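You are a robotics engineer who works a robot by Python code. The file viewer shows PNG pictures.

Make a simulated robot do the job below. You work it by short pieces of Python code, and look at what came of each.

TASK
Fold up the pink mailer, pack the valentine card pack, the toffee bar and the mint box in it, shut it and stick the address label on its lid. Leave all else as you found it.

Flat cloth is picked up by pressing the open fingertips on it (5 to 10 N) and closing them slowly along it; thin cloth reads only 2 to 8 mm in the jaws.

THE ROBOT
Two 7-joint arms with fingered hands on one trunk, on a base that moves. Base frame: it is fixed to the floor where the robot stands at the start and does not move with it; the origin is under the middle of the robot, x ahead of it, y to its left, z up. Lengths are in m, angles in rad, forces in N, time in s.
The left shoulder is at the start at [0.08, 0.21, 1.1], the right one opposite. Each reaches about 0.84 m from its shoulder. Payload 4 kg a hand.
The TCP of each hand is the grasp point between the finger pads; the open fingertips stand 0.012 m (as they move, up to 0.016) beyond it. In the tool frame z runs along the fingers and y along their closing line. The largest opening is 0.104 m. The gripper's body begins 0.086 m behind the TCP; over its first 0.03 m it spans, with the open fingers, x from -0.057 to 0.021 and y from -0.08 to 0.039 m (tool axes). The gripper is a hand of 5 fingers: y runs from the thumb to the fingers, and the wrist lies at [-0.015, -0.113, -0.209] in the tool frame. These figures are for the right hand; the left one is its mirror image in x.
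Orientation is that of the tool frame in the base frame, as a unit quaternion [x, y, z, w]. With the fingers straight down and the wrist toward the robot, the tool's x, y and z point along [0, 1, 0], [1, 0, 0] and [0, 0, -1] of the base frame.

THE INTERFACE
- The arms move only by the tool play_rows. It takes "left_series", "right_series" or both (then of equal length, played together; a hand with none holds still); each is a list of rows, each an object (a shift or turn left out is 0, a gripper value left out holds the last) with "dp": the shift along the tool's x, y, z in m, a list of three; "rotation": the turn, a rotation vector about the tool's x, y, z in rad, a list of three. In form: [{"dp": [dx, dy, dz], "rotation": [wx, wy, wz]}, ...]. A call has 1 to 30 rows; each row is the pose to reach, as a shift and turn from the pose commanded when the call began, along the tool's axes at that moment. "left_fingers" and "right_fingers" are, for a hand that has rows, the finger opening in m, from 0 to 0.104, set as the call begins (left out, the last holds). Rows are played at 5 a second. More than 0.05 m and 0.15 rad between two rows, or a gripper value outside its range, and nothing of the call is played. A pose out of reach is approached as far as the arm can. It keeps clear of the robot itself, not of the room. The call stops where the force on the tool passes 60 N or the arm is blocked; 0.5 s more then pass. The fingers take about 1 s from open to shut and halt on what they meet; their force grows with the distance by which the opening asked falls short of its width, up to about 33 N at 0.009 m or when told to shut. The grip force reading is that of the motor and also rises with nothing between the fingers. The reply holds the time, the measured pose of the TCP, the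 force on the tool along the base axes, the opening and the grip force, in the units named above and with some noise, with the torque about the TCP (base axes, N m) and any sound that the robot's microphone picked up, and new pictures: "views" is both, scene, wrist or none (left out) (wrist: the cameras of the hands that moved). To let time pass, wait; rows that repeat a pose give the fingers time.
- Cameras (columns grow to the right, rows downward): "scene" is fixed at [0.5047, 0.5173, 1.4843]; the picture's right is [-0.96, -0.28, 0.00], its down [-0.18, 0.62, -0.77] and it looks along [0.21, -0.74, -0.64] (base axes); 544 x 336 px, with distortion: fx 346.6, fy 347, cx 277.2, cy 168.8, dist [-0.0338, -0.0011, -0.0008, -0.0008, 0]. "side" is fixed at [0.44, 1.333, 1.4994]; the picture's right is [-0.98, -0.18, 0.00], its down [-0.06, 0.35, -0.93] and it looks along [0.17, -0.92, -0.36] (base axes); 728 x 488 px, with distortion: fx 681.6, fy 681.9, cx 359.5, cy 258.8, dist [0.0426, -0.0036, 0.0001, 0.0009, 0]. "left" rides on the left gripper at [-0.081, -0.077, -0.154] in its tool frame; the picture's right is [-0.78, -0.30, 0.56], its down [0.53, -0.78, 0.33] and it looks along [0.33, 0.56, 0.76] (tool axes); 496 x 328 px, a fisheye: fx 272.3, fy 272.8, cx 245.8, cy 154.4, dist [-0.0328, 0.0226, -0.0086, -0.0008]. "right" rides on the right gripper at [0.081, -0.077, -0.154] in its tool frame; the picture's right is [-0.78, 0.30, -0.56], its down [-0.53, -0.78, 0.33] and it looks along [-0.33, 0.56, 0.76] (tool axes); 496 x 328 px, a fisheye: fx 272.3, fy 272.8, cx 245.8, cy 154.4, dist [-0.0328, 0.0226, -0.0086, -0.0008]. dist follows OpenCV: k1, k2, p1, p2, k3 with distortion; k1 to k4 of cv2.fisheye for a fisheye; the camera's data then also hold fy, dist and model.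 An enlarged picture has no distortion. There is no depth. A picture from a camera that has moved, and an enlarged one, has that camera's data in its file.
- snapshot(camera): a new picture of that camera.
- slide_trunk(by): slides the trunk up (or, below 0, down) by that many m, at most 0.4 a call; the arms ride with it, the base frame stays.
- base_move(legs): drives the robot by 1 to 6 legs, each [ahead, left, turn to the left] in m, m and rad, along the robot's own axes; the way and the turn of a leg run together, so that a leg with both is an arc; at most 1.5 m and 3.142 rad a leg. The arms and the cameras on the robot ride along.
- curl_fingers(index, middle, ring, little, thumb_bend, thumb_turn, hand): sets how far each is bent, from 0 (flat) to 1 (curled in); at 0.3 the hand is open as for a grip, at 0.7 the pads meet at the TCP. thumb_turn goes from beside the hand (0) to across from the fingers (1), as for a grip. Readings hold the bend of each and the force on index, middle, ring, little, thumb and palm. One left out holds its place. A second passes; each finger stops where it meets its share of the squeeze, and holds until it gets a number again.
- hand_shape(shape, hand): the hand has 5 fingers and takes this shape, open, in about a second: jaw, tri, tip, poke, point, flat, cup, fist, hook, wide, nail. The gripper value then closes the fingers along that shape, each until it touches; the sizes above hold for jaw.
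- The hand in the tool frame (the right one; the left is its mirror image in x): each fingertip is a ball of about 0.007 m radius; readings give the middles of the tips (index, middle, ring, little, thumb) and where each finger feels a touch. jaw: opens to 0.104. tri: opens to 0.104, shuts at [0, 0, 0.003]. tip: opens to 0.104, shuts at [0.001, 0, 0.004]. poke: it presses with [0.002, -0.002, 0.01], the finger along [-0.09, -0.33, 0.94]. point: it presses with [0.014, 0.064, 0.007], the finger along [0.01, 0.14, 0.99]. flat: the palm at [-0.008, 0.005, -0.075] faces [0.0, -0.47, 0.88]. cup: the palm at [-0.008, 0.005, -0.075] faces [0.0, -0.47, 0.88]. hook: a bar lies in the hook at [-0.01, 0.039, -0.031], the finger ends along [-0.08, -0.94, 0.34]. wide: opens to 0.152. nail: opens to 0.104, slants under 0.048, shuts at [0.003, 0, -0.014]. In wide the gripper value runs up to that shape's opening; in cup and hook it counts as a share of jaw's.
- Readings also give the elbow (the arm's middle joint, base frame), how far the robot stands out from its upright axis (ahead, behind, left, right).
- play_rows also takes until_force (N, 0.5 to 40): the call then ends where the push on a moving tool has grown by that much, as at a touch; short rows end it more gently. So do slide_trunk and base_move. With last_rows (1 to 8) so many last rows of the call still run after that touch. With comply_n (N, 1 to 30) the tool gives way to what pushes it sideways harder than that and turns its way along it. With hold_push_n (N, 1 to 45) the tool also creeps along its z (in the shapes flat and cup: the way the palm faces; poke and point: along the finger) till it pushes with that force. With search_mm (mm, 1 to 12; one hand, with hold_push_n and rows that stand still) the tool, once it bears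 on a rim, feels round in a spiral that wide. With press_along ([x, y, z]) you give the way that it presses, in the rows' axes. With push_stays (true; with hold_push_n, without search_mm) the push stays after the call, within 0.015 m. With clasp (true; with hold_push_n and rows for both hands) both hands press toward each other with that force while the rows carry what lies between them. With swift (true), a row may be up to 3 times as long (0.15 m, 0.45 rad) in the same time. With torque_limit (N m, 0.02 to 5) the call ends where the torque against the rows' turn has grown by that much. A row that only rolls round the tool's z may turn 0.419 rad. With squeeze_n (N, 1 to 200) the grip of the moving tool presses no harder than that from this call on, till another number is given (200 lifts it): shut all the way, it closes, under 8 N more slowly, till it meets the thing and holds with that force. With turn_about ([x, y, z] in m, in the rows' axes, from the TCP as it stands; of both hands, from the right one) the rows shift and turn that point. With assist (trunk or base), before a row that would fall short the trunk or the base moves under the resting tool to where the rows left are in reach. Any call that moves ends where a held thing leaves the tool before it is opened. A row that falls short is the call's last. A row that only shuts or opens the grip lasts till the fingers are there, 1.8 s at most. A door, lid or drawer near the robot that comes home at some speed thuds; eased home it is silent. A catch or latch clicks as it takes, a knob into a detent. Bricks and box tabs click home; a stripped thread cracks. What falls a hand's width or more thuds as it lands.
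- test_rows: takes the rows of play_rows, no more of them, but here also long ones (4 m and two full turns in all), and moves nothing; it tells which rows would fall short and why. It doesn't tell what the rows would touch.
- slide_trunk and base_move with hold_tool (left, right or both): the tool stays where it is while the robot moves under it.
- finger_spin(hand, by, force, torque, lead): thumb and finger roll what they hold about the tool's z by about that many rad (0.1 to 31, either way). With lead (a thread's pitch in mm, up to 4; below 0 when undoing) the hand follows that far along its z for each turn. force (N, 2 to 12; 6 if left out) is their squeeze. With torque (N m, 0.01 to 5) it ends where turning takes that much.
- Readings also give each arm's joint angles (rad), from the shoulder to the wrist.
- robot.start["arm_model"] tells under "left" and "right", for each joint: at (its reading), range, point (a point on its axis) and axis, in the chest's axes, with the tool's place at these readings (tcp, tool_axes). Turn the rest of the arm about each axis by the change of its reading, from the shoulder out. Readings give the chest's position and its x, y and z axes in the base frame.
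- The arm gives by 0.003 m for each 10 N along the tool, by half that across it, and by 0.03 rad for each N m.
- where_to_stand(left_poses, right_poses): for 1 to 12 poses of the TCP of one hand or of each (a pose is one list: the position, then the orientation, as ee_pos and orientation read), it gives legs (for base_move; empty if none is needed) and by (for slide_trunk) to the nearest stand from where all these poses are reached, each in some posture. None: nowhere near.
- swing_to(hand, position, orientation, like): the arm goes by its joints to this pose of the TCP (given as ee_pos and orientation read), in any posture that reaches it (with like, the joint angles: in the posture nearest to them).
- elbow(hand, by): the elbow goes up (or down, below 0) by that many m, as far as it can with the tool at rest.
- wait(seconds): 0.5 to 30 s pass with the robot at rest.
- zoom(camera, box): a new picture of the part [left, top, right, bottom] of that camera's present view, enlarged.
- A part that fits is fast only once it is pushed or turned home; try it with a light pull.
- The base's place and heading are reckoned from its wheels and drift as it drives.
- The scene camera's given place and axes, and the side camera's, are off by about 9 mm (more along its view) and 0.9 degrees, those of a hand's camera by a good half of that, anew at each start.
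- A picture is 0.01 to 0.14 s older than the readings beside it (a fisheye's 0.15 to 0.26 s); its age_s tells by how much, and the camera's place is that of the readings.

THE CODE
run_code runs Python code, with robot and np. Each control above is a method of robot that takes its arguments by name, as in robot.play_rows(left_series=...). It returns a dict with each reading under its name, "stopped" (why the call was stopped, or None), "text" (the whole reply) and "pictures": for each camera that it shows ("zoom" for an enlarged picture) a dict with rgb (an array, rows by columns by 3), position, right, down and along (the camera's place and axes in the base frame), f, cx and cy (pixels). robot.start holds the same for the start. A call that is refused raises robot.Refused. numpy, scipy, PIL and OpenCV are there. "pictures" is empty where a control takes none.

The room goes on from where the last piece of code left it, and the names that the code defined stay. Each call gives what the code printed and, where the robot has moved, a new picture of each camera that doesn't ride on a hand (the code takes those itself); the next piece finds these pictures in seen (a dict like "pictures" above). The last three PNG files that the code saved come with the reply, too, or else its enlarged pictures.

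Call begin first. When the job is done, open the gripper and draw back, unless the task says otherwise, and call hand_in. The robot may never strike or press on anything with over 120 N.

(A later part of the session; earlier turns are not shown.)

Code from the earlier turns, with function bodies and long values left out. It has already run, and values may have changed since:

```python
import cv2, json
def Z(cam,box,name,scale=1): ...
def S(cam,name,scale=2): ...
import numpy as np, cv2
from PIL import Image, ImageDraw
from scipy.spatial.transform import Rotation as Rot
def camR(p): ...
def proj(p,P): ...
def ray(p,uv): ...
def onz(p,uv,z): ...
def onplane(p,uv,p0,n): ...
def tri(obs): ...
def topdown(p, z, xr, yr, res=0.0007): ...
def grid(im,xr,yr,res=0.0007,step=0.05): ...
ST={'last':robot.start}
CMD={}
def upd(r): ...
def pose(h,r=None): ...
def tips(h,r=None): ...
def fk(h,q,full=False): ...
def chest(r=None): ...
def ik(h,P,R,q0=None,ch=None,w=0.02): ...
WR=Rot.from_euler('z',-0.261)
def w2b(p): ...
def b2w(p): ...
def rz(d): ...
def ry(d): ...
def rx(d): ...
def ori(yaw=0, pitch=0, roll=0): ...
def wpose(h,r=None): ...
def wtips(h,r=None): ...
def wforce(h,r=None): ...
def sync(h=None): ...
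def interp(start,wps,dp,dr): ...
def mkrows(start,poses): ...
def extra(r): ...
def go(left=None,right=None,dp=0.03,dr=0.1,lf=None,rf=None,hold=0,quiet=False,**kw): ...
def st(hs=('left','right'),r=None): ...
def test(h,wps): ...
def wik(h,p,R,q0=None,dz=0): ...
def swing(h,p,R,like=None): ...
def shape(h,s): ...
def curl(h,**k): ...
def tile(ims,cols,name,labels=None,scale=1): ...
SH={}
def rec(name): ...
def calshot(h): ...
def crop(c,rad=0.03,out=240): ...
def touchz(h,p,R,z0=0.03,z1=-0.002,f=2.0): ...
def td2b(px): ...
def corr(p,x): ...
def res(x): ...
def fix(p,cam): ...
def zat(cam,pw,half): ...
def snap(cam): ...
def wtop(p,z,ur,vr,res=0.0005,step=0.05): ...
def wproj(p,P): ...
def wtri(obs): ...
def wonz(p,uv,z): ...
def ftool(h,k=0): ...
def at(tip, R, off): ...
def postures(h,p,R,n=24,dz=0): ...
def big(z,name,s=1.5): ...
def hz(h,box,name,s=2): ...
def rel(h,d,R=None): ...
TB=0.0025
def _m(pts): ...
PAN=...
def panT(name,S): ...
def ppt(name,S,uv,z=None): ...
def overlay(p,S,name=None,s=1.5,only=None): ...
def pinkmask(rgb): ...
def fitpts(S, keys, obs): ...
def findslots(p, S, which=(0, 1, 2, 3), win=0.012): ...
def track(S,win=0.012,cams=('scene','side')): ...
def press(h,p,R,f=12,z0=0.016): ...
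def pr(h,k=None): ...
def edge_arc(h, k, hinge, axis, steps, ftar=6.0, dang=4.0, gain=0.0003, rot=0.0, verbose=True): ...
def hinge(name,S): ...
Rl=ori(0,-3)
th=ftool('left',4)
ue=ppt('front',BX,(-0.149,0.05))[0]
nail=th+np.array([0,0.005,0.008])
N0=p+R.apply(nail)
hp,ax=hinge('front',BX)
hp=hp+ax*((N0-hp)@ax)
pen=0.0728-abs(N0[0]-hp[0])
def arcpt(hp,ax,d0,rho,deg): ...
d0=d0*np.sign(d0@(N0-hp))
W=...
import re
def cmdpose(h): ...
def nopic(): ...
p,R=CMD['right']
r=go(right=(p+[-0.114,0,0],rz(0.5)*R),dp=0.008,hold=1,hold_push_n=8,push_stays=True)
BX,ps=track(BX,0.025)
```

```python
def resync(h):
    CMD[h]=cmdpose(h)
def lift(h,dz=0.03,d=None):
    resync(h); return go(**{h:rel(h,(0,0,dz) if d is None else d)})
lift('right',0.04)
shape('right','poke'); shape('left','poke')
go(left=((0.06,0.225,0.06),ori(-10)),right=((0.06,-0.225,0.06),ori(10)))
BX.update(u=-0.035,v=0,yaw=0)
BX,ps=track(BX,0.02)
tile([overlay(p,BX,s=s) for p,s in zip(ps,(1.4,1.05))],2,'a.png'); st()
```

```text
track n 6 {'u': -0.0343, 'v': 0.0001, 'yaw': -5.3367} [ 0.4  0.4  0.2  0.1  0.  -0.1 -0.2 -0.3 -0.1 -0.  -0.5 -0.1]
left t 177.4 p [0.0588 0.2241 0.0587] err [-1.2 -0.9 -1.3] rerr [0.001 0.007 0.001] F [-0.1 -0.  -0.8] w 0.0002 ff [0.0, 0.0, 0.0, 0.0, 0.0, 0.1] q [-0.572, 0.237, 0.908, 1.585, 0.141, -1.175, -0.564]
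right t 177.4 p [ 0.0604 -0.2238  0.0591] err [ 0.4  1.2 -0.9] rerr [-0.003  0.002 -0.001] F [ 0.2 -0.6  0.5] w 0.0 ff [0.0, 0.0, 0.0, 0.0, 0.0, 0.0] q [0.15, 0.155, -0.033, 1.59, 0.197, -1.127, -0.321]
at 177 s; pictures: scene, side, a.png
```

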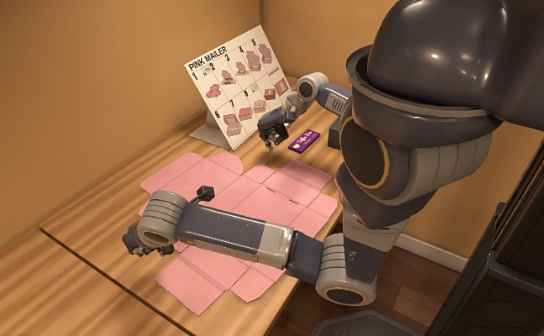

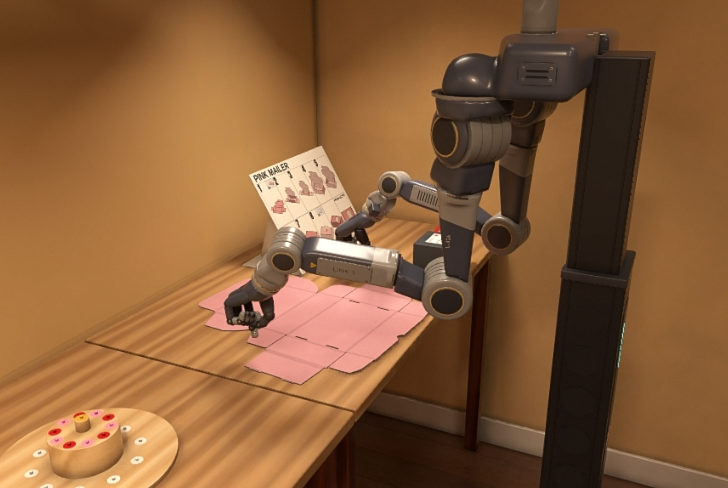

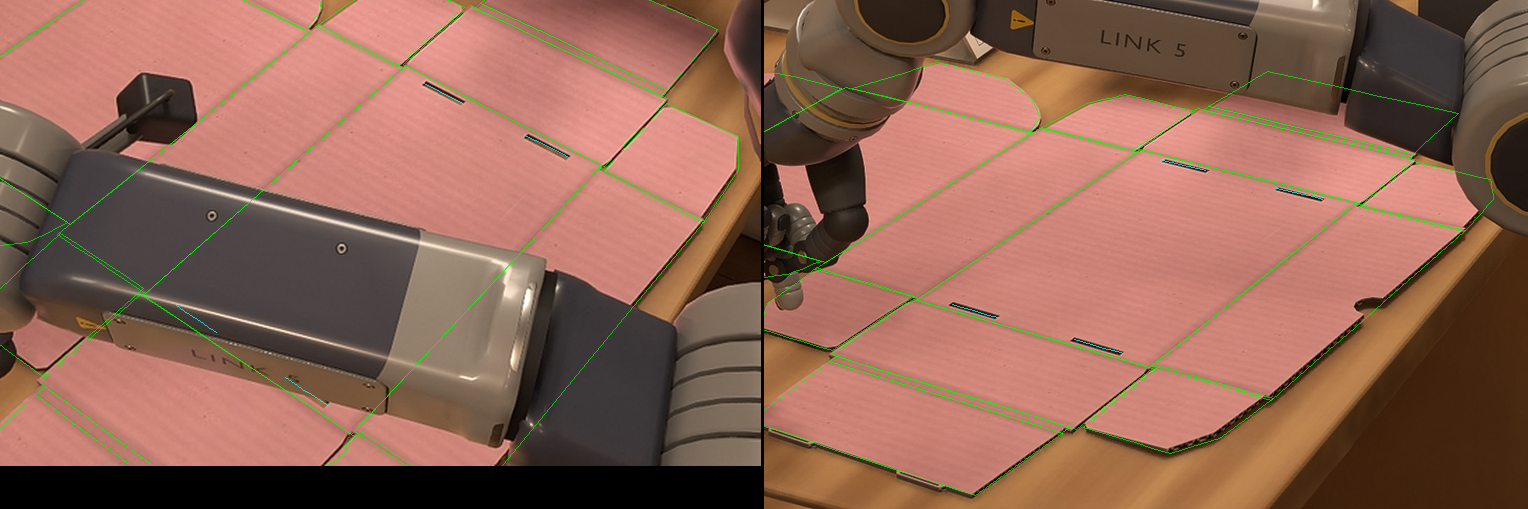

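```python
def bp(S,u,v,z): 
    p=ppt('base',S,(u,v)); p[2]=z; return p
fl,fr=ftool('left'),ftool('right'); RL,RR=ori(-10),ori(10)
go(left=at(bp(BX,0.092,0.225,0.025),RL,fl),right=at(bp(BX,0.092,-0.225,0.025),RR,fr))
go(left=at(bp(BX,0.092,0.225,0.0072),RL,fl),right=at(bp(BX,0.092,-0.225,0.0072),RR,fr),dp=0.004,hold=2); pr('left',0); pr('right',0)
T=dict(u=-0.105,v=0,yaw=0); WL=[];WRr=[]
for a in np.linspace(0,1,14):
    S={k:BX[k]*(1-a)+T[k]*a for k in T}
    WL.append(at(bp(S,0.078,0.225,0.0072),RL,fl)); WRr.append(at(bp(S,0.078,-0.225,0.0072),RR,fr))
go(left=WL,right=WRr,dp=0.02,hold=2); pr('left',0); pr('right',0)
go(left=rel('left',(0.01,0,0.05)),right=rel('right',(0.01,0,0.05)))
BX.update(T); BX,ps=track(BX,0.02)
tile([overlay(p,BX,s=s) for p,s in zip(ps,(1.4,1.05))],2,'a.png')
```

```text
l [0.0774 0.217  0.0072] F [-0.3 -1.7  1.4] [1.9, 0.1, 0.0, 0.0, 0.1, 0.0] [-0.0052, 0.0028, 0.0108]
r [ 0.0378 -0.233   0.0079] F [-0.6  0.4  1.3] [1.6, 0.0, 0.0, 0.0, 0.0, 0.0] [0.0052, 0.0045, 0.0117]
l [-0.0316  0.228   0.0067] F [0.  0.2 1.5] [1.6, 0.1, 0.0, 0.1, 0.1, 0.0] [-0.003, -0.0031, 0.0077]
r [-0.0291 -0.2244  0.0088] F [-0.1 -0.1  1. ] [1.9, 0.0, 0.1, 0.0, 0.1, 0.1] [0.0029, -0.001, 0.0078]
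track n 6 {'u': -0.1037, 'v': -0.0026, 'yaw': 1.0505} [ 0.6  0.2  0.   0.3  0.1 -0.  -0.2 -0.5 -0.3 -0.1 -0.4 -0.2]
at 185 s; pictures: scene, side, a.png
```

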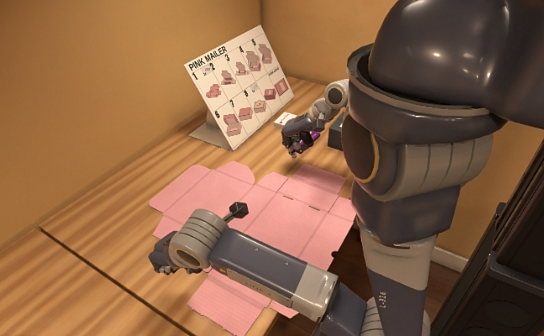

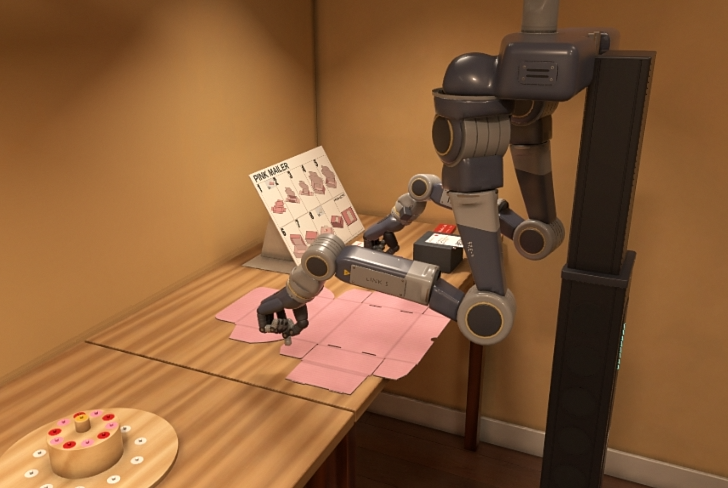

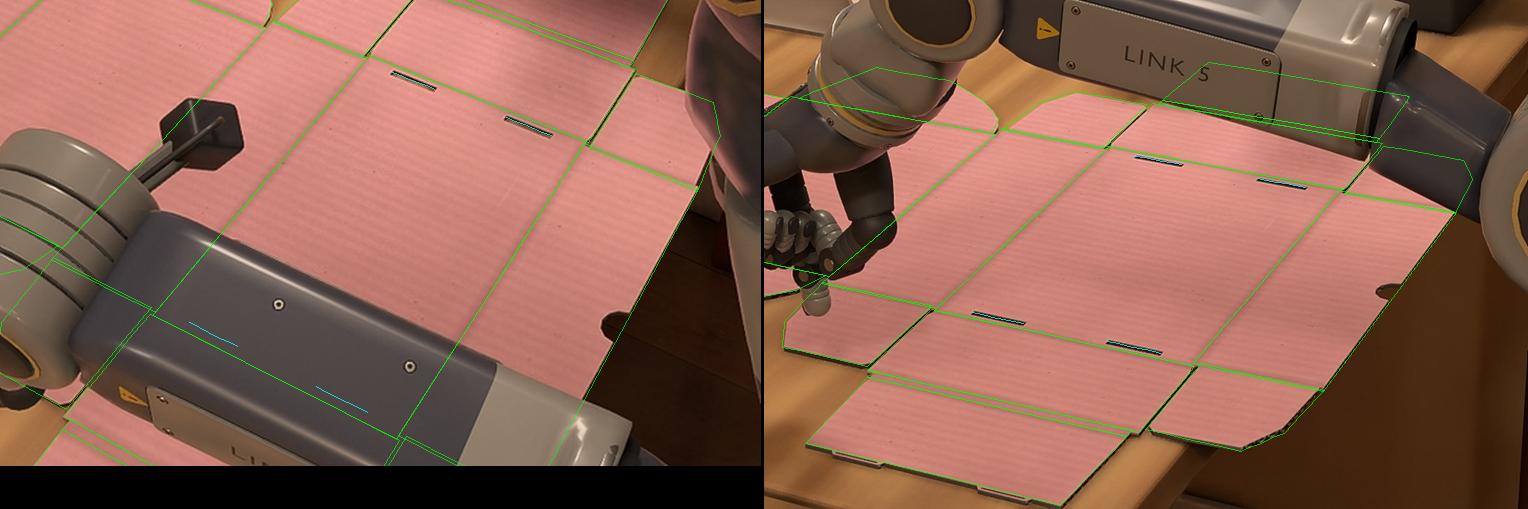

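```python
go(left=rel('left',(0,0,0.08)),right=rel('right',(0,0.03,0.08)))
r=upd(robot.slide_trunk(by=-0.07)); resync('left'); resync('right')
shape('right','hook'); r=curl('right',little=0.1); print(r['right_fingertips'],r['right_bend'])
RR=ori(0,0); mid=ftool('right',1)
tE=ppt('tuck',BX,(0.3657,-0.03)); print(tE)
PR=at((tE[0]+0.02,tE[1],0.04),RR,mid)
print(test('right',[PR,at((tE[0]+0.02,tE[1],0.009),RR,mid)]))
RL=ori(-45,20); fl=ftool('left'); sp=bp(BX,-0.139,0.045,0.03)
print(test('left',[at(sp,RL,fl),at(sp-[0,0,0.035],RL,fl)]))
nopic()
```

```text
[[0.0077, 0.0325, -0.0152], [-0.0098, 0.037, -0.0104], [-0.0282, 0.0318, -0.0159], [-0.0492, 0.0439, -0.0219], [0.0494, 0.0492, -0.0411]] [0.59, 0.53, 0.58, 0.45, 0.74, 0.14]
[ 0.2625 -0.0259  0.0025]
every row is in reach
right fingertips at the last pose, as now bent (base frame): [[1.03, -0.143, 0.816], [1.029, -0.161, 0.811], [1.02, -0.177, 0.816], [1.026, -0.201, 0.822], [1.056, -0.107, 0.841]]
every row is in reach
left fingertips at the last pose, as now bent (base frame): [[0.539, 0.038, 0.796], [0.54, 0.06, 0.842], [0.551, 0.073, 0.848], [0.56, 0.083, 0.853], [0.528, 0.051, 0.836]]
at 190 s; pictures: scene, side
```

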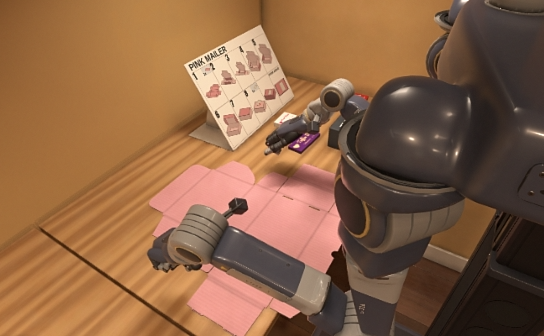

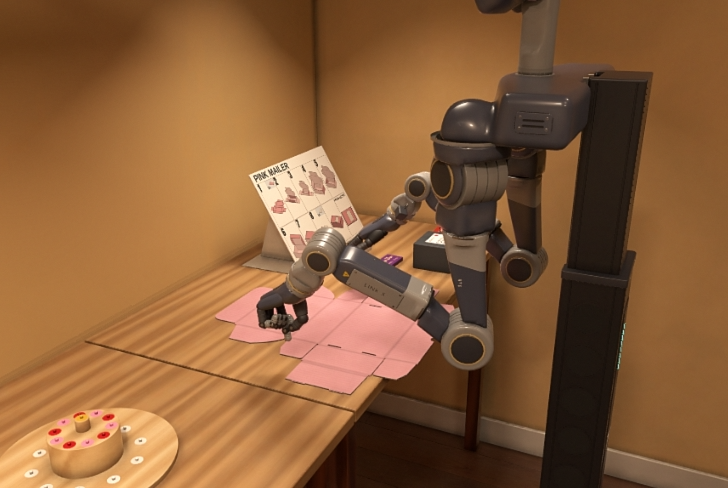

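```python
go(right=[((0.05,-0.08,0.06),RR),PR],left=[((-0.12,0.15,0.06),ori(-30,10)),at(sp,RL,fl)])
r=curl('right',little=0.0,thumb_bend=0.0,thumb_turn=0.0); print(r['right_fingertips'],r['right_bend'])
r=upd(robot.wait(seconds=0.5)); print(r['right_fingertips'],r['right_bend'])
st()
tile([zat('side',wpose('right')[0]+[0.02,0,0.02],0.12)['rgb'],zat('scene',wpose('right')[0]+[0.02,0,0.02],0.12)['rgb']],2,'a.png')
```

```text
[[0.0077, 0.0325, -0.0152], [-0.0098, 0.037, -0.0104], [-0.0282, 0.0318, -0.0159], [-0.0554, 0.076, -0.0366], [0.1077, -0.033, -0.0827]] [0.59, 0.53, 0.58, 0.0, 0.22, 0.05]
[[0.0077, 0.0325, -0.0152], [-0.0098, 0.037, -0.0104], [-0.0282, 0.0318, -0.0159], [-0.0554, 0.076, -0.0366], [0.1066, -0.0448, -0.0889]] [0.59, 0.53, 0.58, 0.0, 0.04, 0.0]
left t 195.8 p [-0.2404  0.0409  0.0339] err [-0.   0.4  0.8] rerr [ 0.001  0.001 -0.   ] F [ 0.5  1.  -0.6] w 0.0002 ff [0.1, 0.0, 0.0, 0.0, 0.0, 0.0] q [-0.609, -1.011, -0.066, 2.19, 0.408, -0.213, -0.524]
right t 195.8 p [ 0.2459 -0.0152  0.0275] err [ 0.4  0.9 -2.1] rerr [0.003 0.    0.   ] F [0.2 0.1 0. ] w 0.1311 ff [0.0, 0.0, 0.0, 0.0, 0.1, 0.0] q [-0.284, 0.946, -0.26, 0.578, -0.099, -0.929, 0.538]
at 196 s; pictures: scene, side, a.png
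```

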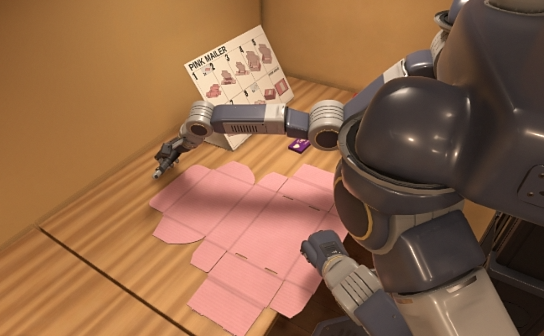

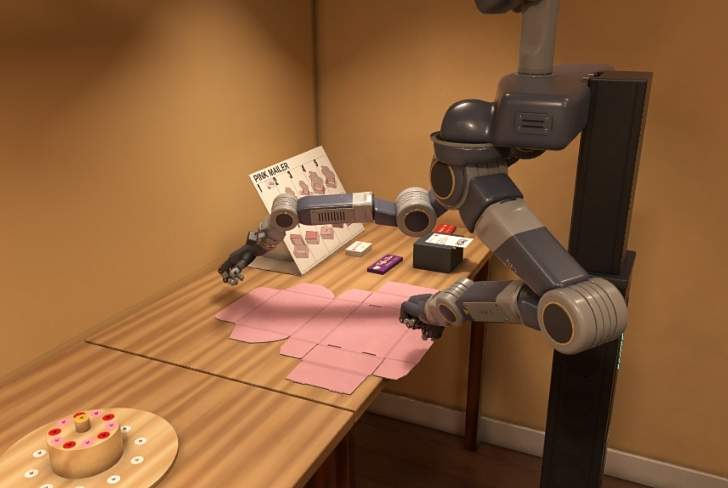

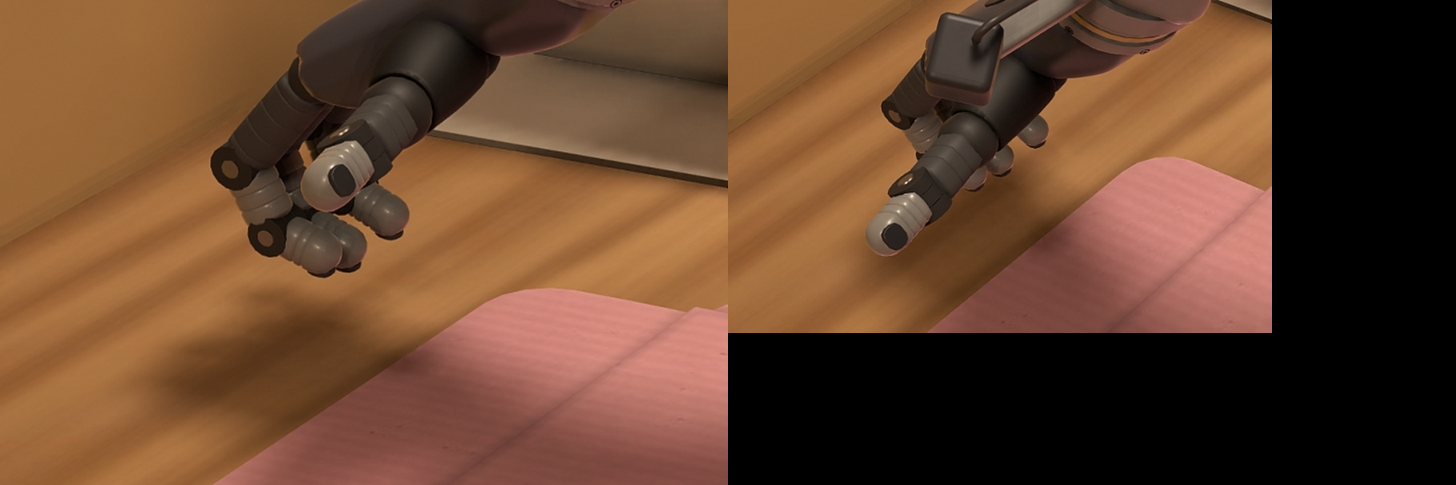

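```python
lib7=r'''
MCP=np.array([[0.0125,0.032,-0.066],[-0.005,0.035,-0.064],[-0.0225,0.032,-0.066],[-0.040,0.027,-0.069]])
def seg(a,b,r,n=None,r2=None):
    a=np.array(a,float);b=np.array(b,float); n=n or max(2,int(np.linalg.norm(b-a)/(0.8*r))+1)
    return [np.r_[a+(b-a)*t,r+((r2 or r)-r)*t] for t in np.linspace(0,1,n)]
def chain(m,tip,L,sgn,k=0.7):
    # planar three-link chain from m to tip, bulging to the sgn side in the y-z plane
    d=tip-m; D=np.linalg.norm(d); best=None
    a=np.linspace(0,1.9,96); x=L[0]+L[1]*np.cos(a)+L[2]*np.cos(a*(1+k)); y=L[1]*np.sin(a)+L[2]*np.sin(a*(1+k))
    i=np.argmin(abs(np.hypot(x,y)-D)); th=np.arctan2(y[i],x[i]); e1=d/D; e2=np.cross([1.,0,0],e1); e2*=sgn/np.linalg.norm(e2)
    dr=lambda t:e1*np.cos(t)+e2*np.sin(t)
    p1=m+L[0]*dr(-th); p2=p1+L[1]*dr(a[i]-th); return p1,p2
def handmodel(h,ft=None):
    ft=np.array(ST['last'][h+'_fingertips'] if ft is None else ft,float).copy()
    if h=='left': ft[:,0]*=-1
    S=[];N=[]
    def add(l,n): S.extend(l); N.extend([n]*len(l))
    for i in range(4):
        p1,p2=chain(MCP[i],ft[i],(0.036,0.02,0.02),1)
        add(seg(MCP[i],p1,0.0085)+seg(p1,p2,0.008)+seg(p2,ft[i],0.0075),['index','middle','ring','little'][i])
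    tb=np.array([0.008,-0.035,-0.092]); p1,p2=chain(tb,ft[4],(0.045,0.03,0.021),-1,1.0)
    add(seg(tb,p1,0.016,r2=0.011)+seg(p1,p2,0.0095)+seg(p2,ft[4],0.008),'thumb')
    for x in (0.008,-0.008,-0.025,-0.042):
        add(seg((x,0.022,-0.072),(x*0.7-0.005,-0.04,-0.108),0.014,r2=0.018),'palm')
    ax=np.array([0,0.6035,0.7974]); w=np.array([-0.0145,-0.114,-0.209])
    add(seg(w,w+ax*0.085,0.038),'wrist'); add(seg(w+[0.015,0,0],w-[0.015,0,0],0.042),'wrist')
    c=np.array([0.081,-0.077,-0.154])-0.012*np.array([-0.33,0.56,0.76])
    add([np.r_[c,0.021]]+seg(c,w+ax*0.06,0.007),'cam')
    S=np.array(S)
    if h=='left': S[:,0]*=-1
    return S,np.array(N)
def placed(M,P):
    S=M[0].copy(); S[:,:3]=P[1].apply(S[:,:3])+P[0]; return S,M[1]
def d_hands(A,B):
    D=np.linalg.norm(A[0][:,None,:3]-B[0][None,:,:3],axis=2)-A[0][:,None,3]-B[0][None,:,3]
    i,j=np.unravel_index(D.argmin(),D.shape); return round(D[i,j]*1000),A[1][i],B[1][j]
def d_panel(A,name,S):
    R,t=panT(name,S); Q=R.inv().apply(A[0][:,:3]-t); o=np.array(PAN[name][3],float)
    a=o; b=np.roll(o,-1,0); ab=b-a
    tt=np.clip(((Q[:,None,:2]-a)*ab).sum(2)/(ab*ab).sum(1),0,1); de=np.linalg.norm(Q[:,None,:2]-(a+tt[...,None]*ab),axis=2).min(1)
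    cr=ab[:,0]*(Q[:,None,1]-a[:,1])-ab[:,1]*(Q[:,None,0]-a[:,0]); ins=(cr>=0).all(1)|(cr<=0).all(1); de[ins]=0
    dz=np.maximum(abs(Q[:,2]-TB/2)-TB/2,0)
    return np.hypot(de,dz)-A[0][:,3]
def d_box(A,S,lim=0.012,skip=()):
    out=[]
    for k in PAN:
        if k in skip: continue
        d=d_panel(A,k,S)
        for n in set(A[1][d<lim]): out.append((round(d[A[1]==n].min()*1000),str(n),k))
    z=A[0][:,2]-A[0][:,3]; m=(z<lim)&(A[0][:,0]>-0.21-A[0][:,3])
    for n in set(A[1][m]): out.append((round(z[m&(A[1]==n)].min()*1000),str(n),'table'))
    return sorted(out)
def drawhand(p,A,im=None,s=1.0):
    im=im or Image.fromarray(p['rgb']).resize((int(p['rgb'].shape[1]*s),int(p['rgb'].shape[0]*s)),Image.LANCZOS); d=ImageDraw.Draw(im,'RGBA')
    uv=wproj(p,A[0][:,:3])*s; dd=(w2b(A[0][:,:3])-p['position'])@p['along']
    for (u,v),r in zip(uv,A[0][:,3]/dd*p['f']*s): d.ellipse([u-r,v-r,u+r,v+r],outline=(0,255,0,110))
    return im
'''
open('lib7.py','w').write(lib7); exec(lib7)
ims=[]
for nm in ('jaw','poke'):
    r0,z,z2=SH[nm]; A=placed(handmodel('left',r0['left_fingertips']),wpose('left',r0)); ims.append(drawhand(fix(z,'side'),A))
A=placed(handmodel('right'),wpose('right'))
ims.append(drawhand(zat('side',wpose('right')[0]+[-0.05,0,0.11],0.22),A)); ims.append(drawhand(zat('scene',wpose('right')[0]+[-0.05,0,0.11],0.22),A,s=1.33))
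tile(ims,2,'a.png')
```

```text
at 196 s; pictures: a.png
```

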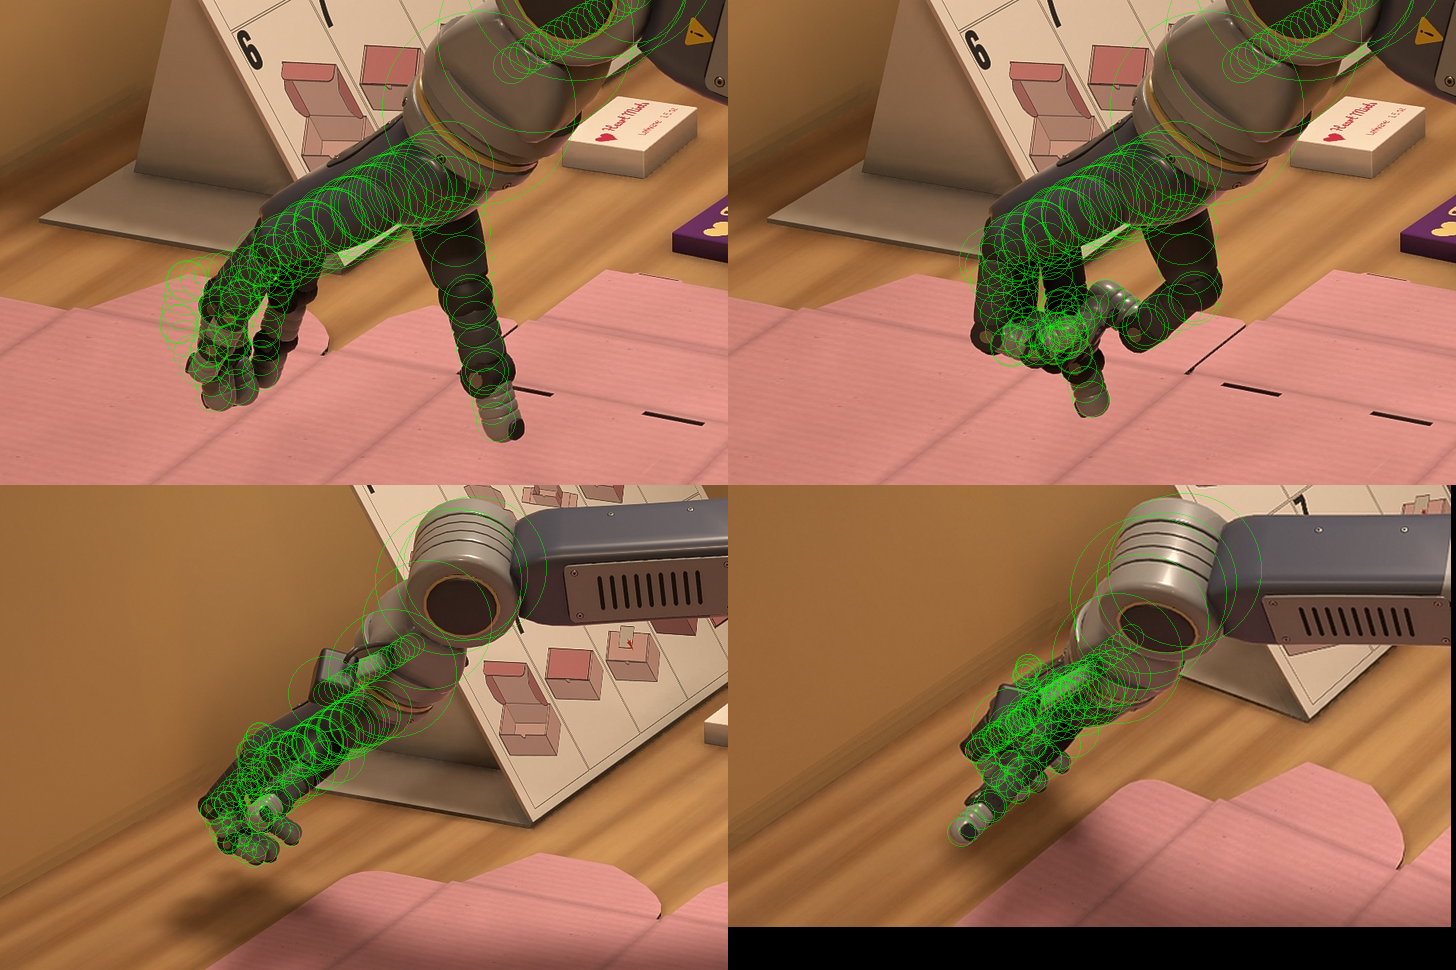

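```python
lib7=lib7.replace("[-0.040,0.027,-0.069]])","[-0.040,0.021,-0.069]])")
lib7=lib7.replace("p1,p2=chain(MCP[i],ft[i],(0.036,0.02,0.02),1)","p1,p2=chain(MCP[i],ft[i],np.array((0.036,0.02,0.02))*(0.88 if i==3 else 1),1)\n        if ft[i][2]<-0.03 and ft[i][1]<0.005: p1=MCP[i]+[0,-0.004,0.037]; p2=np.array([(p1[0]+ft[i][0])/2,0.006,-0.025 if i<2 else -0.032])")
lib7=lib7.replace("tb=np.array([0.008,-0.035,-0.092])","tb=np.array([0.008,-0.043,-0.092])").replace("w+ax*0.085,0.038","w+ax*0.085,0.035")
open('lib7.py','w').write(lib7); exec(lib7)
def fold_tip(name,S,deg,dist,v_or_u,r=0.0075,outer=True):
    # centre of a ball that touches the outer (under) face of a panel, dist from its hinge
    T=dict(S); T[name]=deg; par,hp,ax,_=PAN[name]; n=np.cross(ax,[0,0,1.]); o=np.array(PAN[name][3]).mean(0)
    n=n[:2]*np.sign(n[:2]@(o-np.array(hp))); uv=np.array(hp)+n*dist+np.abs(np.array(ax[:2]))*v_or_u
    return ppt(name,T,uv,z=-r if outer else TB+r),T
ML=handmodel('left'); ftR=np.array(ST['last']['right_fingertips'])
for thumb in [(0.049,0.049,-0.041),(0.09,0.01,-0.06),(0.1066,-0.0448,-0.0889)]:
  ftR[4]=thumb; MR=handmodel('right',ftR); res_=[]
  for vr in (-0.045,-0.06):
   for ryaw in (0,15):
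    for (ul,vl) in ((0.2,0.045),(0.2,0.06),(0.215,0.06)):
     for lyaw,lp in ((-30,0),(-50,0),(-70,0),(-50,15),(-70,15),(-90,15)):
      PL=at(bp(BX,ul,vl,0.0095),ori(lyaw,lp),ftool('left')); AL=placed(ML,PL); m=(99,)
      for deg in (25,60,90,130):
        tip,T=fold_tip('tuck',BX,deg,0.052,vr); AR=placed(MR,at(tip,ori(ryaw,0),ftR[1]))
        m=min(m,d_hands(AL,AR)+(deg,)); m=min(m,(round(d_panel(AL,'tuck',T).min()*1000),'L','tuck',deg))
        m=min(m,(round(d_panel(AR,'tuck',T)[AR[1]=='thumb'].min()*1000),'Rthumb','tuck',deg))
      res_.append((m,vr,ryaw,ul,vl,lyaw,lp))
  res_.sort(key=lambda t:-t[0][0]); print(thumb); [print('  ',x) for x in res_[:5]]
```

```text
(0.049, 0.049, -0.041)
   ((6, 'L', 'tuck', 130), -0.045, 0, 0.2, 0.045, -50, 15)
   ((6, 'L', 'tuck', 130), -0.045, 0, 0.2, 0.06, -50, 15)
   ((6, 'L', 'tuck', 130), -0.06, 0, 0.2, 0.045, -50, 15)
   ((6, 'L', 'tuck', 130), -0.06, 0, 0.2, 0.06, -50, 15)
   ((5, 'L', 'tuck', 130), -0.045, 0, 0.2, 0.06, -30, 0)
(0.09, 0.01, -0.06)
   ((6, 'L', 'tuck', 130), -0.06, 0, 0.2, 0.06, -50, 15)
   ((6, 'L', 'tuck', 130), -0.06, 15, 0.2, 0.06, -50, 15)
   ((5, np.str_('ring'), np.str_('thumb'), 130), -0.045, 0, 0.2, 0.06, -50, 15)
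   ((5, np.str_('ring'), np.str_('thumb'), 130), -0.06, 0, 0.2, 0.045, -50, 15)
   ((5, 'L', 'tuck', 130), -0.06, 0, 0.2, 0.06, -30, 0)
(0.1066, -0.0448, -0.0889)
   ((6, 'L', 'tuck', 130), -0.045, 0, 0.2, 0.06, -50, 15)
   ((6, 'L', 'tuck', 130), -0.06, 0, 0.2, 0.045, -50, 15)
   ((6, 'L', 'tuck', 130), -0.06, 0, 0.2, 0.06, -50, 15)
   ((6, 'L', 'tuck', 130), -0.06, 15, 0.2, 0.06, -50, 15)
   ((5, np.str_('ring'), np.str_('thumb'), 25), -0.045, 15, 0.2, 0.06, -50, 15)
at 196 s; pictures: none, as the robot has not moved
```

```python
r=curl('right',thumb_bend=0.72,thumb_turn=0.1); upd(robot.wait(seconds=0.5)); print(ST['last']['right_fingertips'])
mid=ftool('right',1); tE=ppt('tuck',BX,(0.3657,-0.055))
go(right=at((tE[0]+0.024,tE[1],0.0115),RR,mid),left=at(bp(BX,-0.139,0.045,0.014),RL,fl),dp=0.01,hold=1); pr('right',1); pr('left',0)
go(left=at(bp(BX,-0.139,0.045,0.002),RL,fl),dp=0.002,hold=2); pr('left',0)
big(zat('side',(0.05,0,0.02),0.32),'a.png')
```

```text
[[0.0077, 0.0325, -0.0152], [-0.0098, 0.037, -0.0104], [-0.0282, 0.0318, -0.0159], [-0.0554, 0.076, -0.0366], [0.0864, 0.0133, -0.048]]
r [ 0.2875 -0.052   0.0114] F [ 0.9 -0.3  0.3] [0.1, 0.1, 0.1, 0.0, 0.0, 0.0] None
l [-0.2438  0.0425  0.0136] F [-0.6 -0.3 -0.4] [0.0, 0.1, 0.0, 0.1, 0.1, 0.0] None
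l [-0.2417  0.0402  0.0026] F [-2.3  2.6  5.2] [5.3, 0.1, 0.0, 0.1, 0.0, 0.0] [-0.0047, 0.0013, 0.0103]
at 201 s; pictures: scene, side, a.png
```

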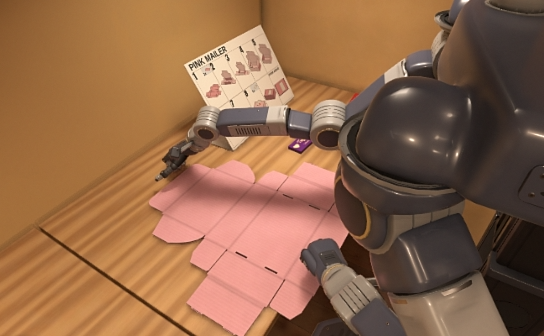

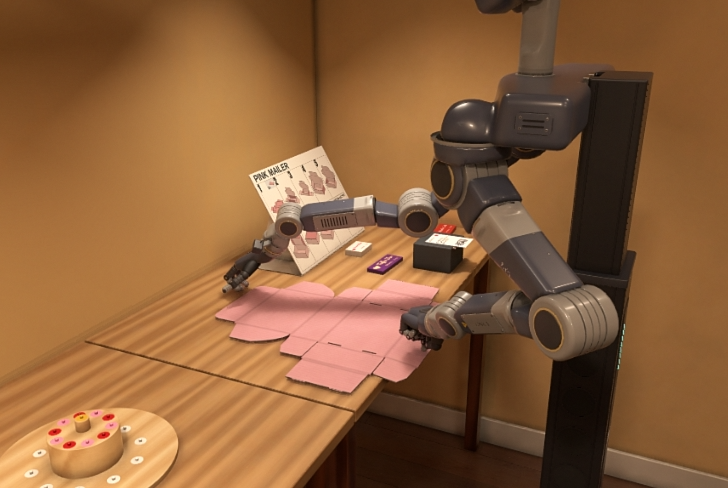

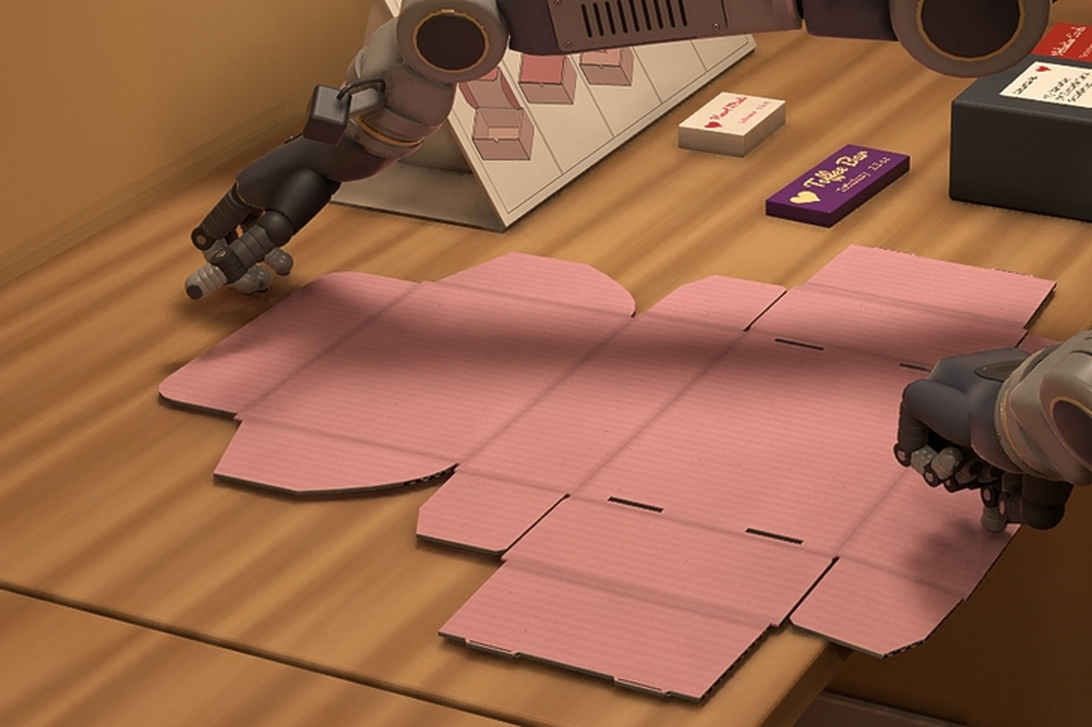

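```python
go(left=rel('left',(0,0,-0.008)),dp=0.002,hold=2); pr('left',0)
big(zat('side',(0.05,0,0.02),0.32),'a.png')
```

```text
l [-0.2406  0.0393 -0.0029] F [-2.9  1.3  7.7] [7.5, 0.0, 0.0, 0.0, 0.0, 0.0] [0.0028, 0.0036, 0.0097]
at 202 s; pictures: scene, side, a.png
```

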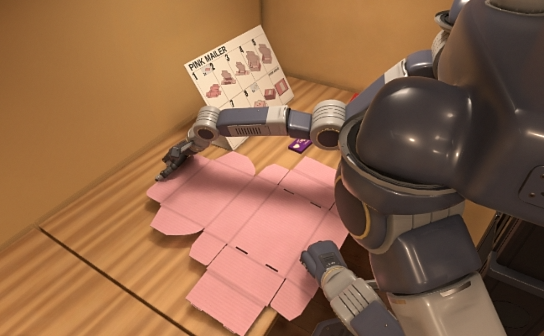

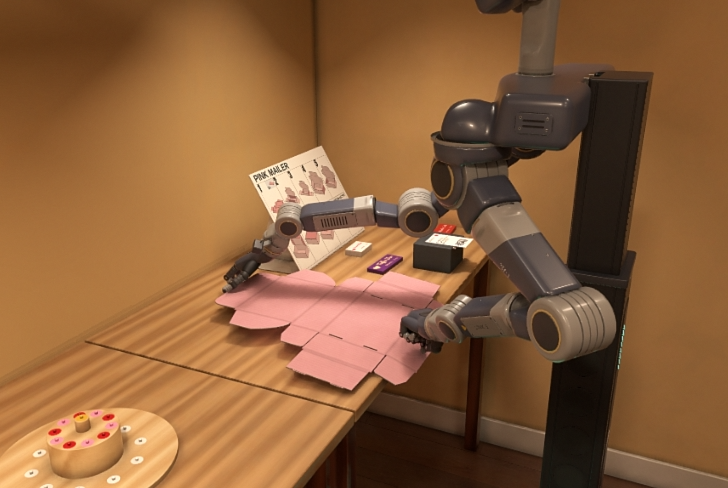

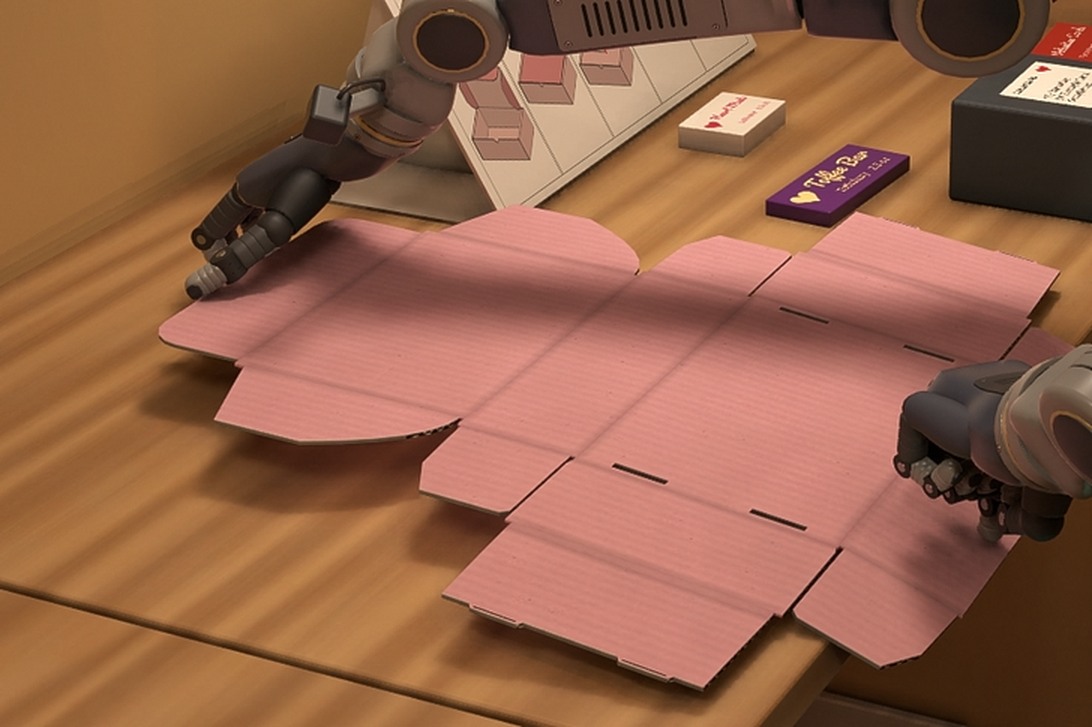

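```python
go(right=at((tE[0]-0.019,tE[1],0.0115),RR,mid),dp=0.008,hold=1); pr('right',1); print(ST['last']['right_finger forces'])
go(left=rel('left',(0,0,0.02)),dp=0.003); go(left=rel('left',(0,0,0.04))); pr('right',1)
r=curl('right',thumb_bend=0.72,thumb_turn=0.2); upd(robot.wait(seconds=0.5)); print(ST['last']['right_fingertips'])
BX,ps=track(BX)
tile([zat('side',wpose('right')[0]+[0.0,0,0.02],0.14)['rgb'],zat('scene',wpose('right')[0]+[0.0,0,0.02],0.14)['rgb']],2,'a.png')
```

```text
r [ 0.2436 -0.0533  0.012 ] F [ 2.9 -0.4  0.8] [0.9, 0.1, 2.0, 0.0, 1.1, 0.0] None
[0.9, 0.1, 2.0, 0.0, 1.1, 0.0]
  > stopped in row 6 (right hand): the held thing left the tool; the commanded pose is now the measured one
r [ 0.2431 -0.0503  0.0123] F [-0.1 -0.   0.5] [0.1, 0.0, 0.2, 0.1, 0.1, 0.0] None
[[0.0077, 0.0325, -0.0152], [-0.0098, 0.037, -0.0104], [-0.0276, 0.0319, -0.0161], [-0.0554, 0.076, -0.0366], [0.0813, 0.0081, -0.0377]]
track n 5 {'u': -0.1157, 'v': -0.0043, 'yaw': 0.2207} [ 0.5 -1.2  0.6 -0.3  0.6  0.7 -0.5  1.1 -1.2  0.1]
at 208 s; pictures: scene, side, a.png
```

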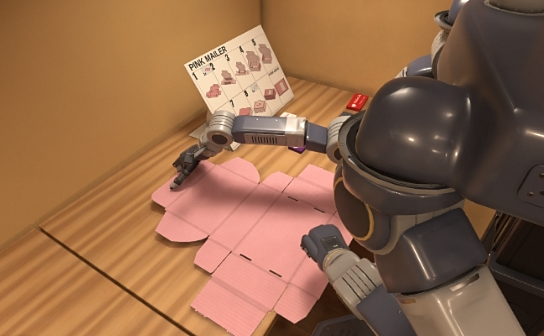

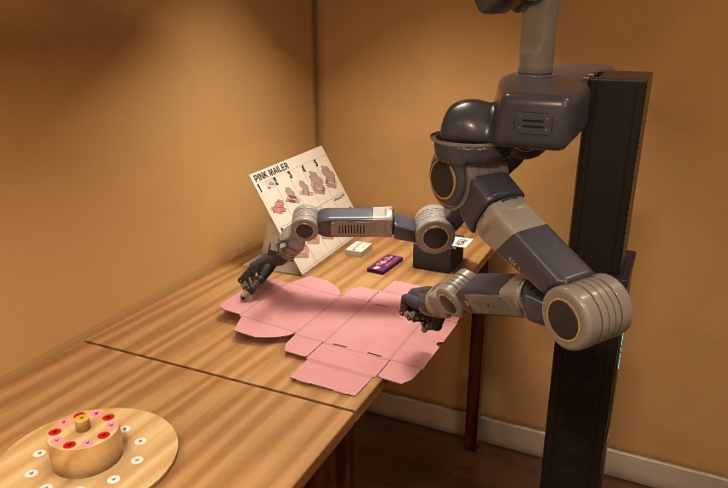

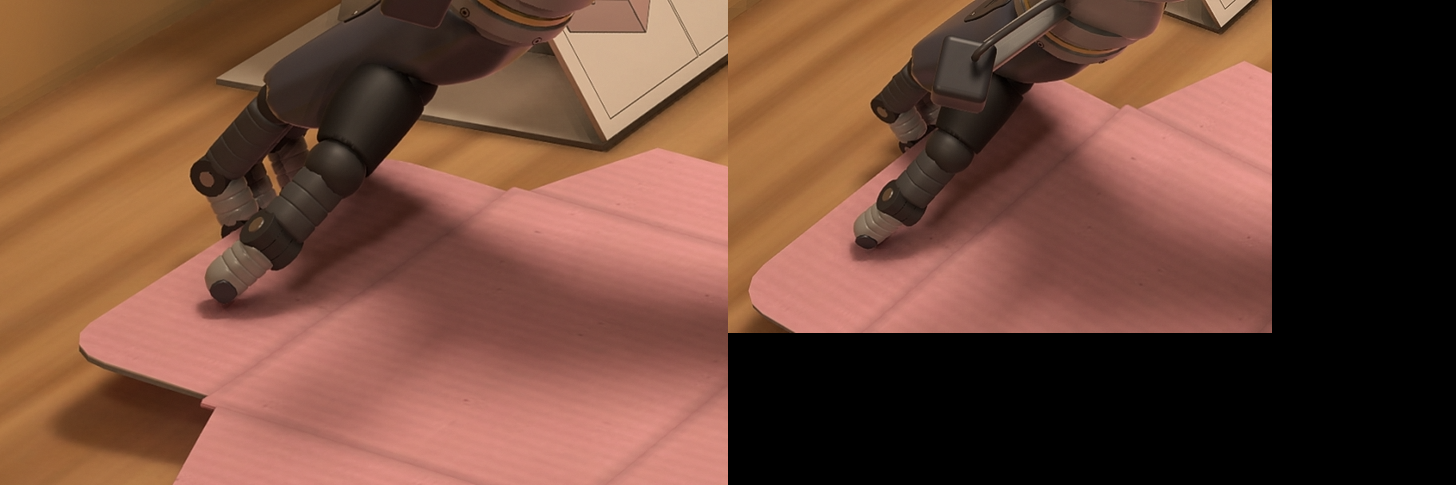

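```python
r=curl('right',thumb_bend=0.0,thumb_turn=0.0); upd(robot.wait(seconds=0.5)); print(ST['last']['right_fingertips'])
resync('left'); resync('right'); print(CMD['right'][0]+CMD['right'][1].apply(mid))
RL=ori(-50,15); fl=ftool('left'); hpnt=bp(BX,0.2,0.062,0.035)
ML=handmodel('left'); MR=handmodel('right')
print(d_hands(placed(ML,at(hpnt,RL,fl)),placed(MR,CMD['right'])))
go(left=[((-0.1,0.14,0.08),RL),at(hpnt+[-0.02,0.03,0.02],RL,fl),at(hpnt,RL,fl)])
go(left=at(hpnt-[0,0,0.017],RL,fl),dp=0.003,hold=1); pr('left',0); pr('right',1)
tile([zat('side',wpose('right')[0]+[-0.04,0,0.03],0.16)['rgb'],zat('scene',wpose('right')[0]+[-0.04,0,0.03],0.16)['rgb']],2,'a.png')
```

```text
[[0.0077, 0.0325, -0.0152], [-0.0098, 0.037, -0.0104], [-0.0276, 0.0319, -0.0161], [-0.0554, 0.076, -0.0366], [0.1065, -0.0465, -0.0899]]
[ 0.2434 -0.0508  0.0119]
(27, np.str_('palm'), np.str_('cam'))
l [0.0833 0.0588 0.0189] F [ 0.3 -0.  -0.1] [0.6, 0.0, 0.0, 0.0, 0.0, 0.0] [-0.0039, 0.0036, 0.0114]
r [ 0.2432 -0.0505  0.0118] F [ 0.4 -0.4 -0.4] [0.4, 0.0, 0.2, 0.0, 0.1, 0.1] None
at 215 s; pictures: scene, side, a.png
```

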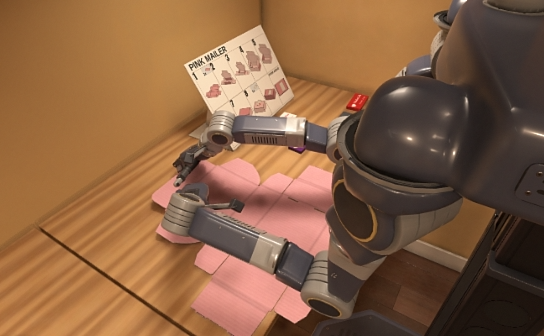

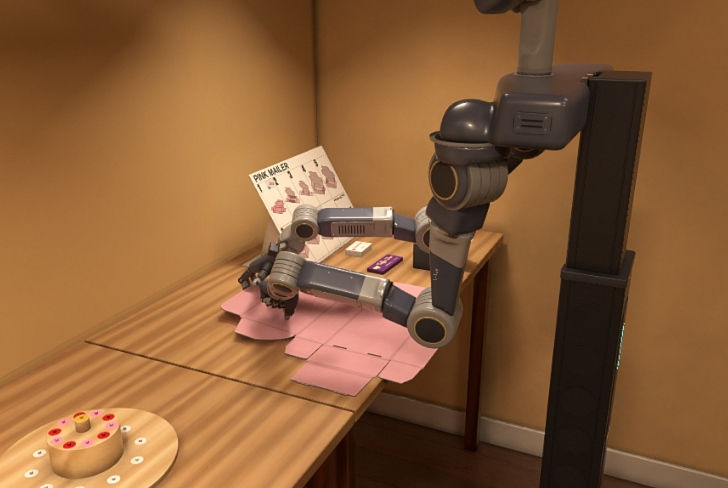

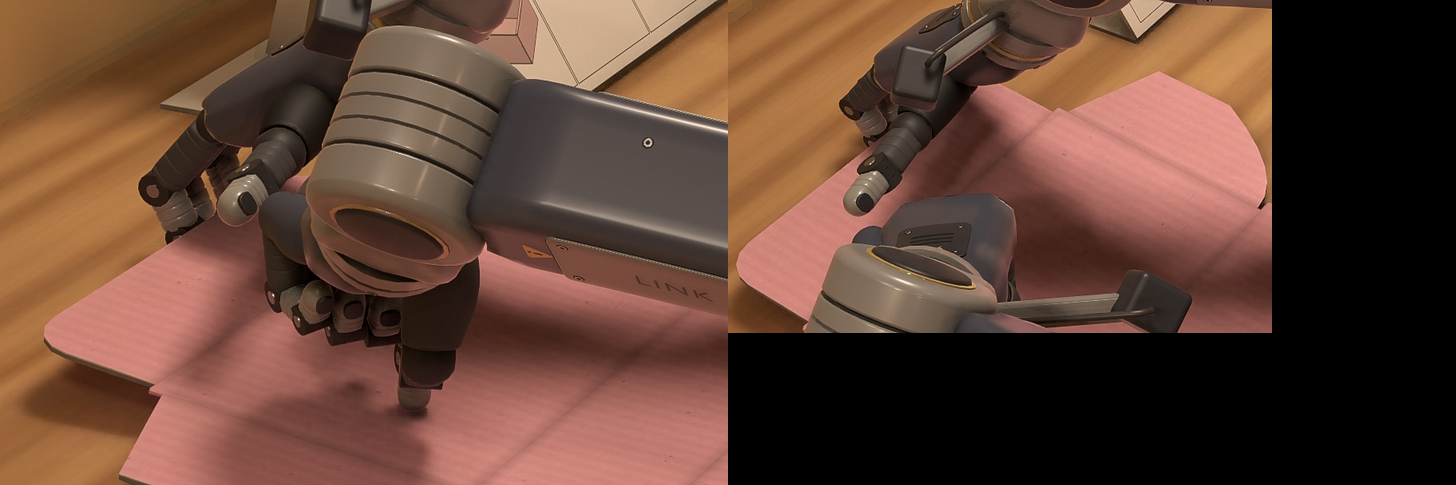

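```python
go(left=rel('left',(0,0,-0.008)),right=rel('right',(-0.004,0,-0.001)),dp=0.002,hold=1); pr('left',0); pr('right',0)
r=go(left=CMD['left'],hold=8,hold_push_n=22,push_stays=True,press_along=[float(x) for x in RL.inv().apply([0,0,-1.])]); pr('left',0); pr('right',0)
BX,ps=track(BX)
idx=ftool('right',0); print(wtips('right')[0], fold_tip('tuck',BX,25,0.054,-0.035)[0])
vr=rz(-BX['yaw']).apply(wtips('right')[0]-[BX['u'],BX['v'],0])[1]
W=[at(fold_tip('tuck',BX,a,0.054,vr)[0],RR,idx) for a in np.arange(28,61,4)]
go(right=W,dp=0.01,hold=1); pr('left',0); pr('right',0); print(ST['last']['right_fingertips'])
tile([zat('side',wpose('right')[0]+[-0.0,0,0.03],0.16)['rgb'],overlay(zat('scene',wpose('right')[0]+[-0.0,0,0.03],0.16),dict(BX,tuck=60),s=1.33)],2,'a.png')
```

```text
l [0.0843 0.0577 0.0133] F [-1.7 -0.6  5.5] [6.0, 0.0, 0.0, 0.0, 0.0, 0.0] [-0.0049, 0.0015, 0.011]
r [ 0.2359 -0.033   0.0157] F [ 1.9  0.5 -1.3] [1.3, 0.1, 1.2, 0.0, 0.1, 0.1] [0.0085, 0.0429, -0.0263]
l [0.0859 0.0585 0.0081] F [-4.2  0.3 24.1] [24.1, 0.1, 0.0, 0.1, 0.1, 0.0] [-0.0047, 0.0024, 0.0101]
r [ 0.2345 -0.0332  0.0156] F [-0.6 -0.8 -4.5] [2.2, 0.1, 2.2, 0.0, 0.0, 0.0] [0.008, 0.0358, -0.023]
track n 4 {'u': -0.1196, 'v': -0.0009, 'yaw': -0.0441} [ 0.2  0.1 -0.2 -0.1 -0.   0.   0.  -0. ]
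[ 0.2345 -0.0332  0.0156] [ 0.231  -0.0362  0.0161]
l [0.0848 0.0575 0.0076] F [-7.4  1.8 23.4] [23.0, 0.0, 0.1, 0.1, 0.0, 0.1] [-0.0046, 0.0045, 0.01]
r [ 0.2147 -0.0351  0.0433] F [ 2.3 -0.3 -4.2] [1.6, 0.1, 2.9, 0.0, 0.0, 0.0] [0.0081, 0.0304, -0.0186]
[[0.0076, 0.0343, -0.0158], [-0.0098, 0.037, -0.0104], [-0.0287, 0.0325, -0.0147], [-0.0554, 0.076, -0.0366], [0.1065, -0.0465, -0.0899]]
at 221 s; pictures: scene, side, a.png
```

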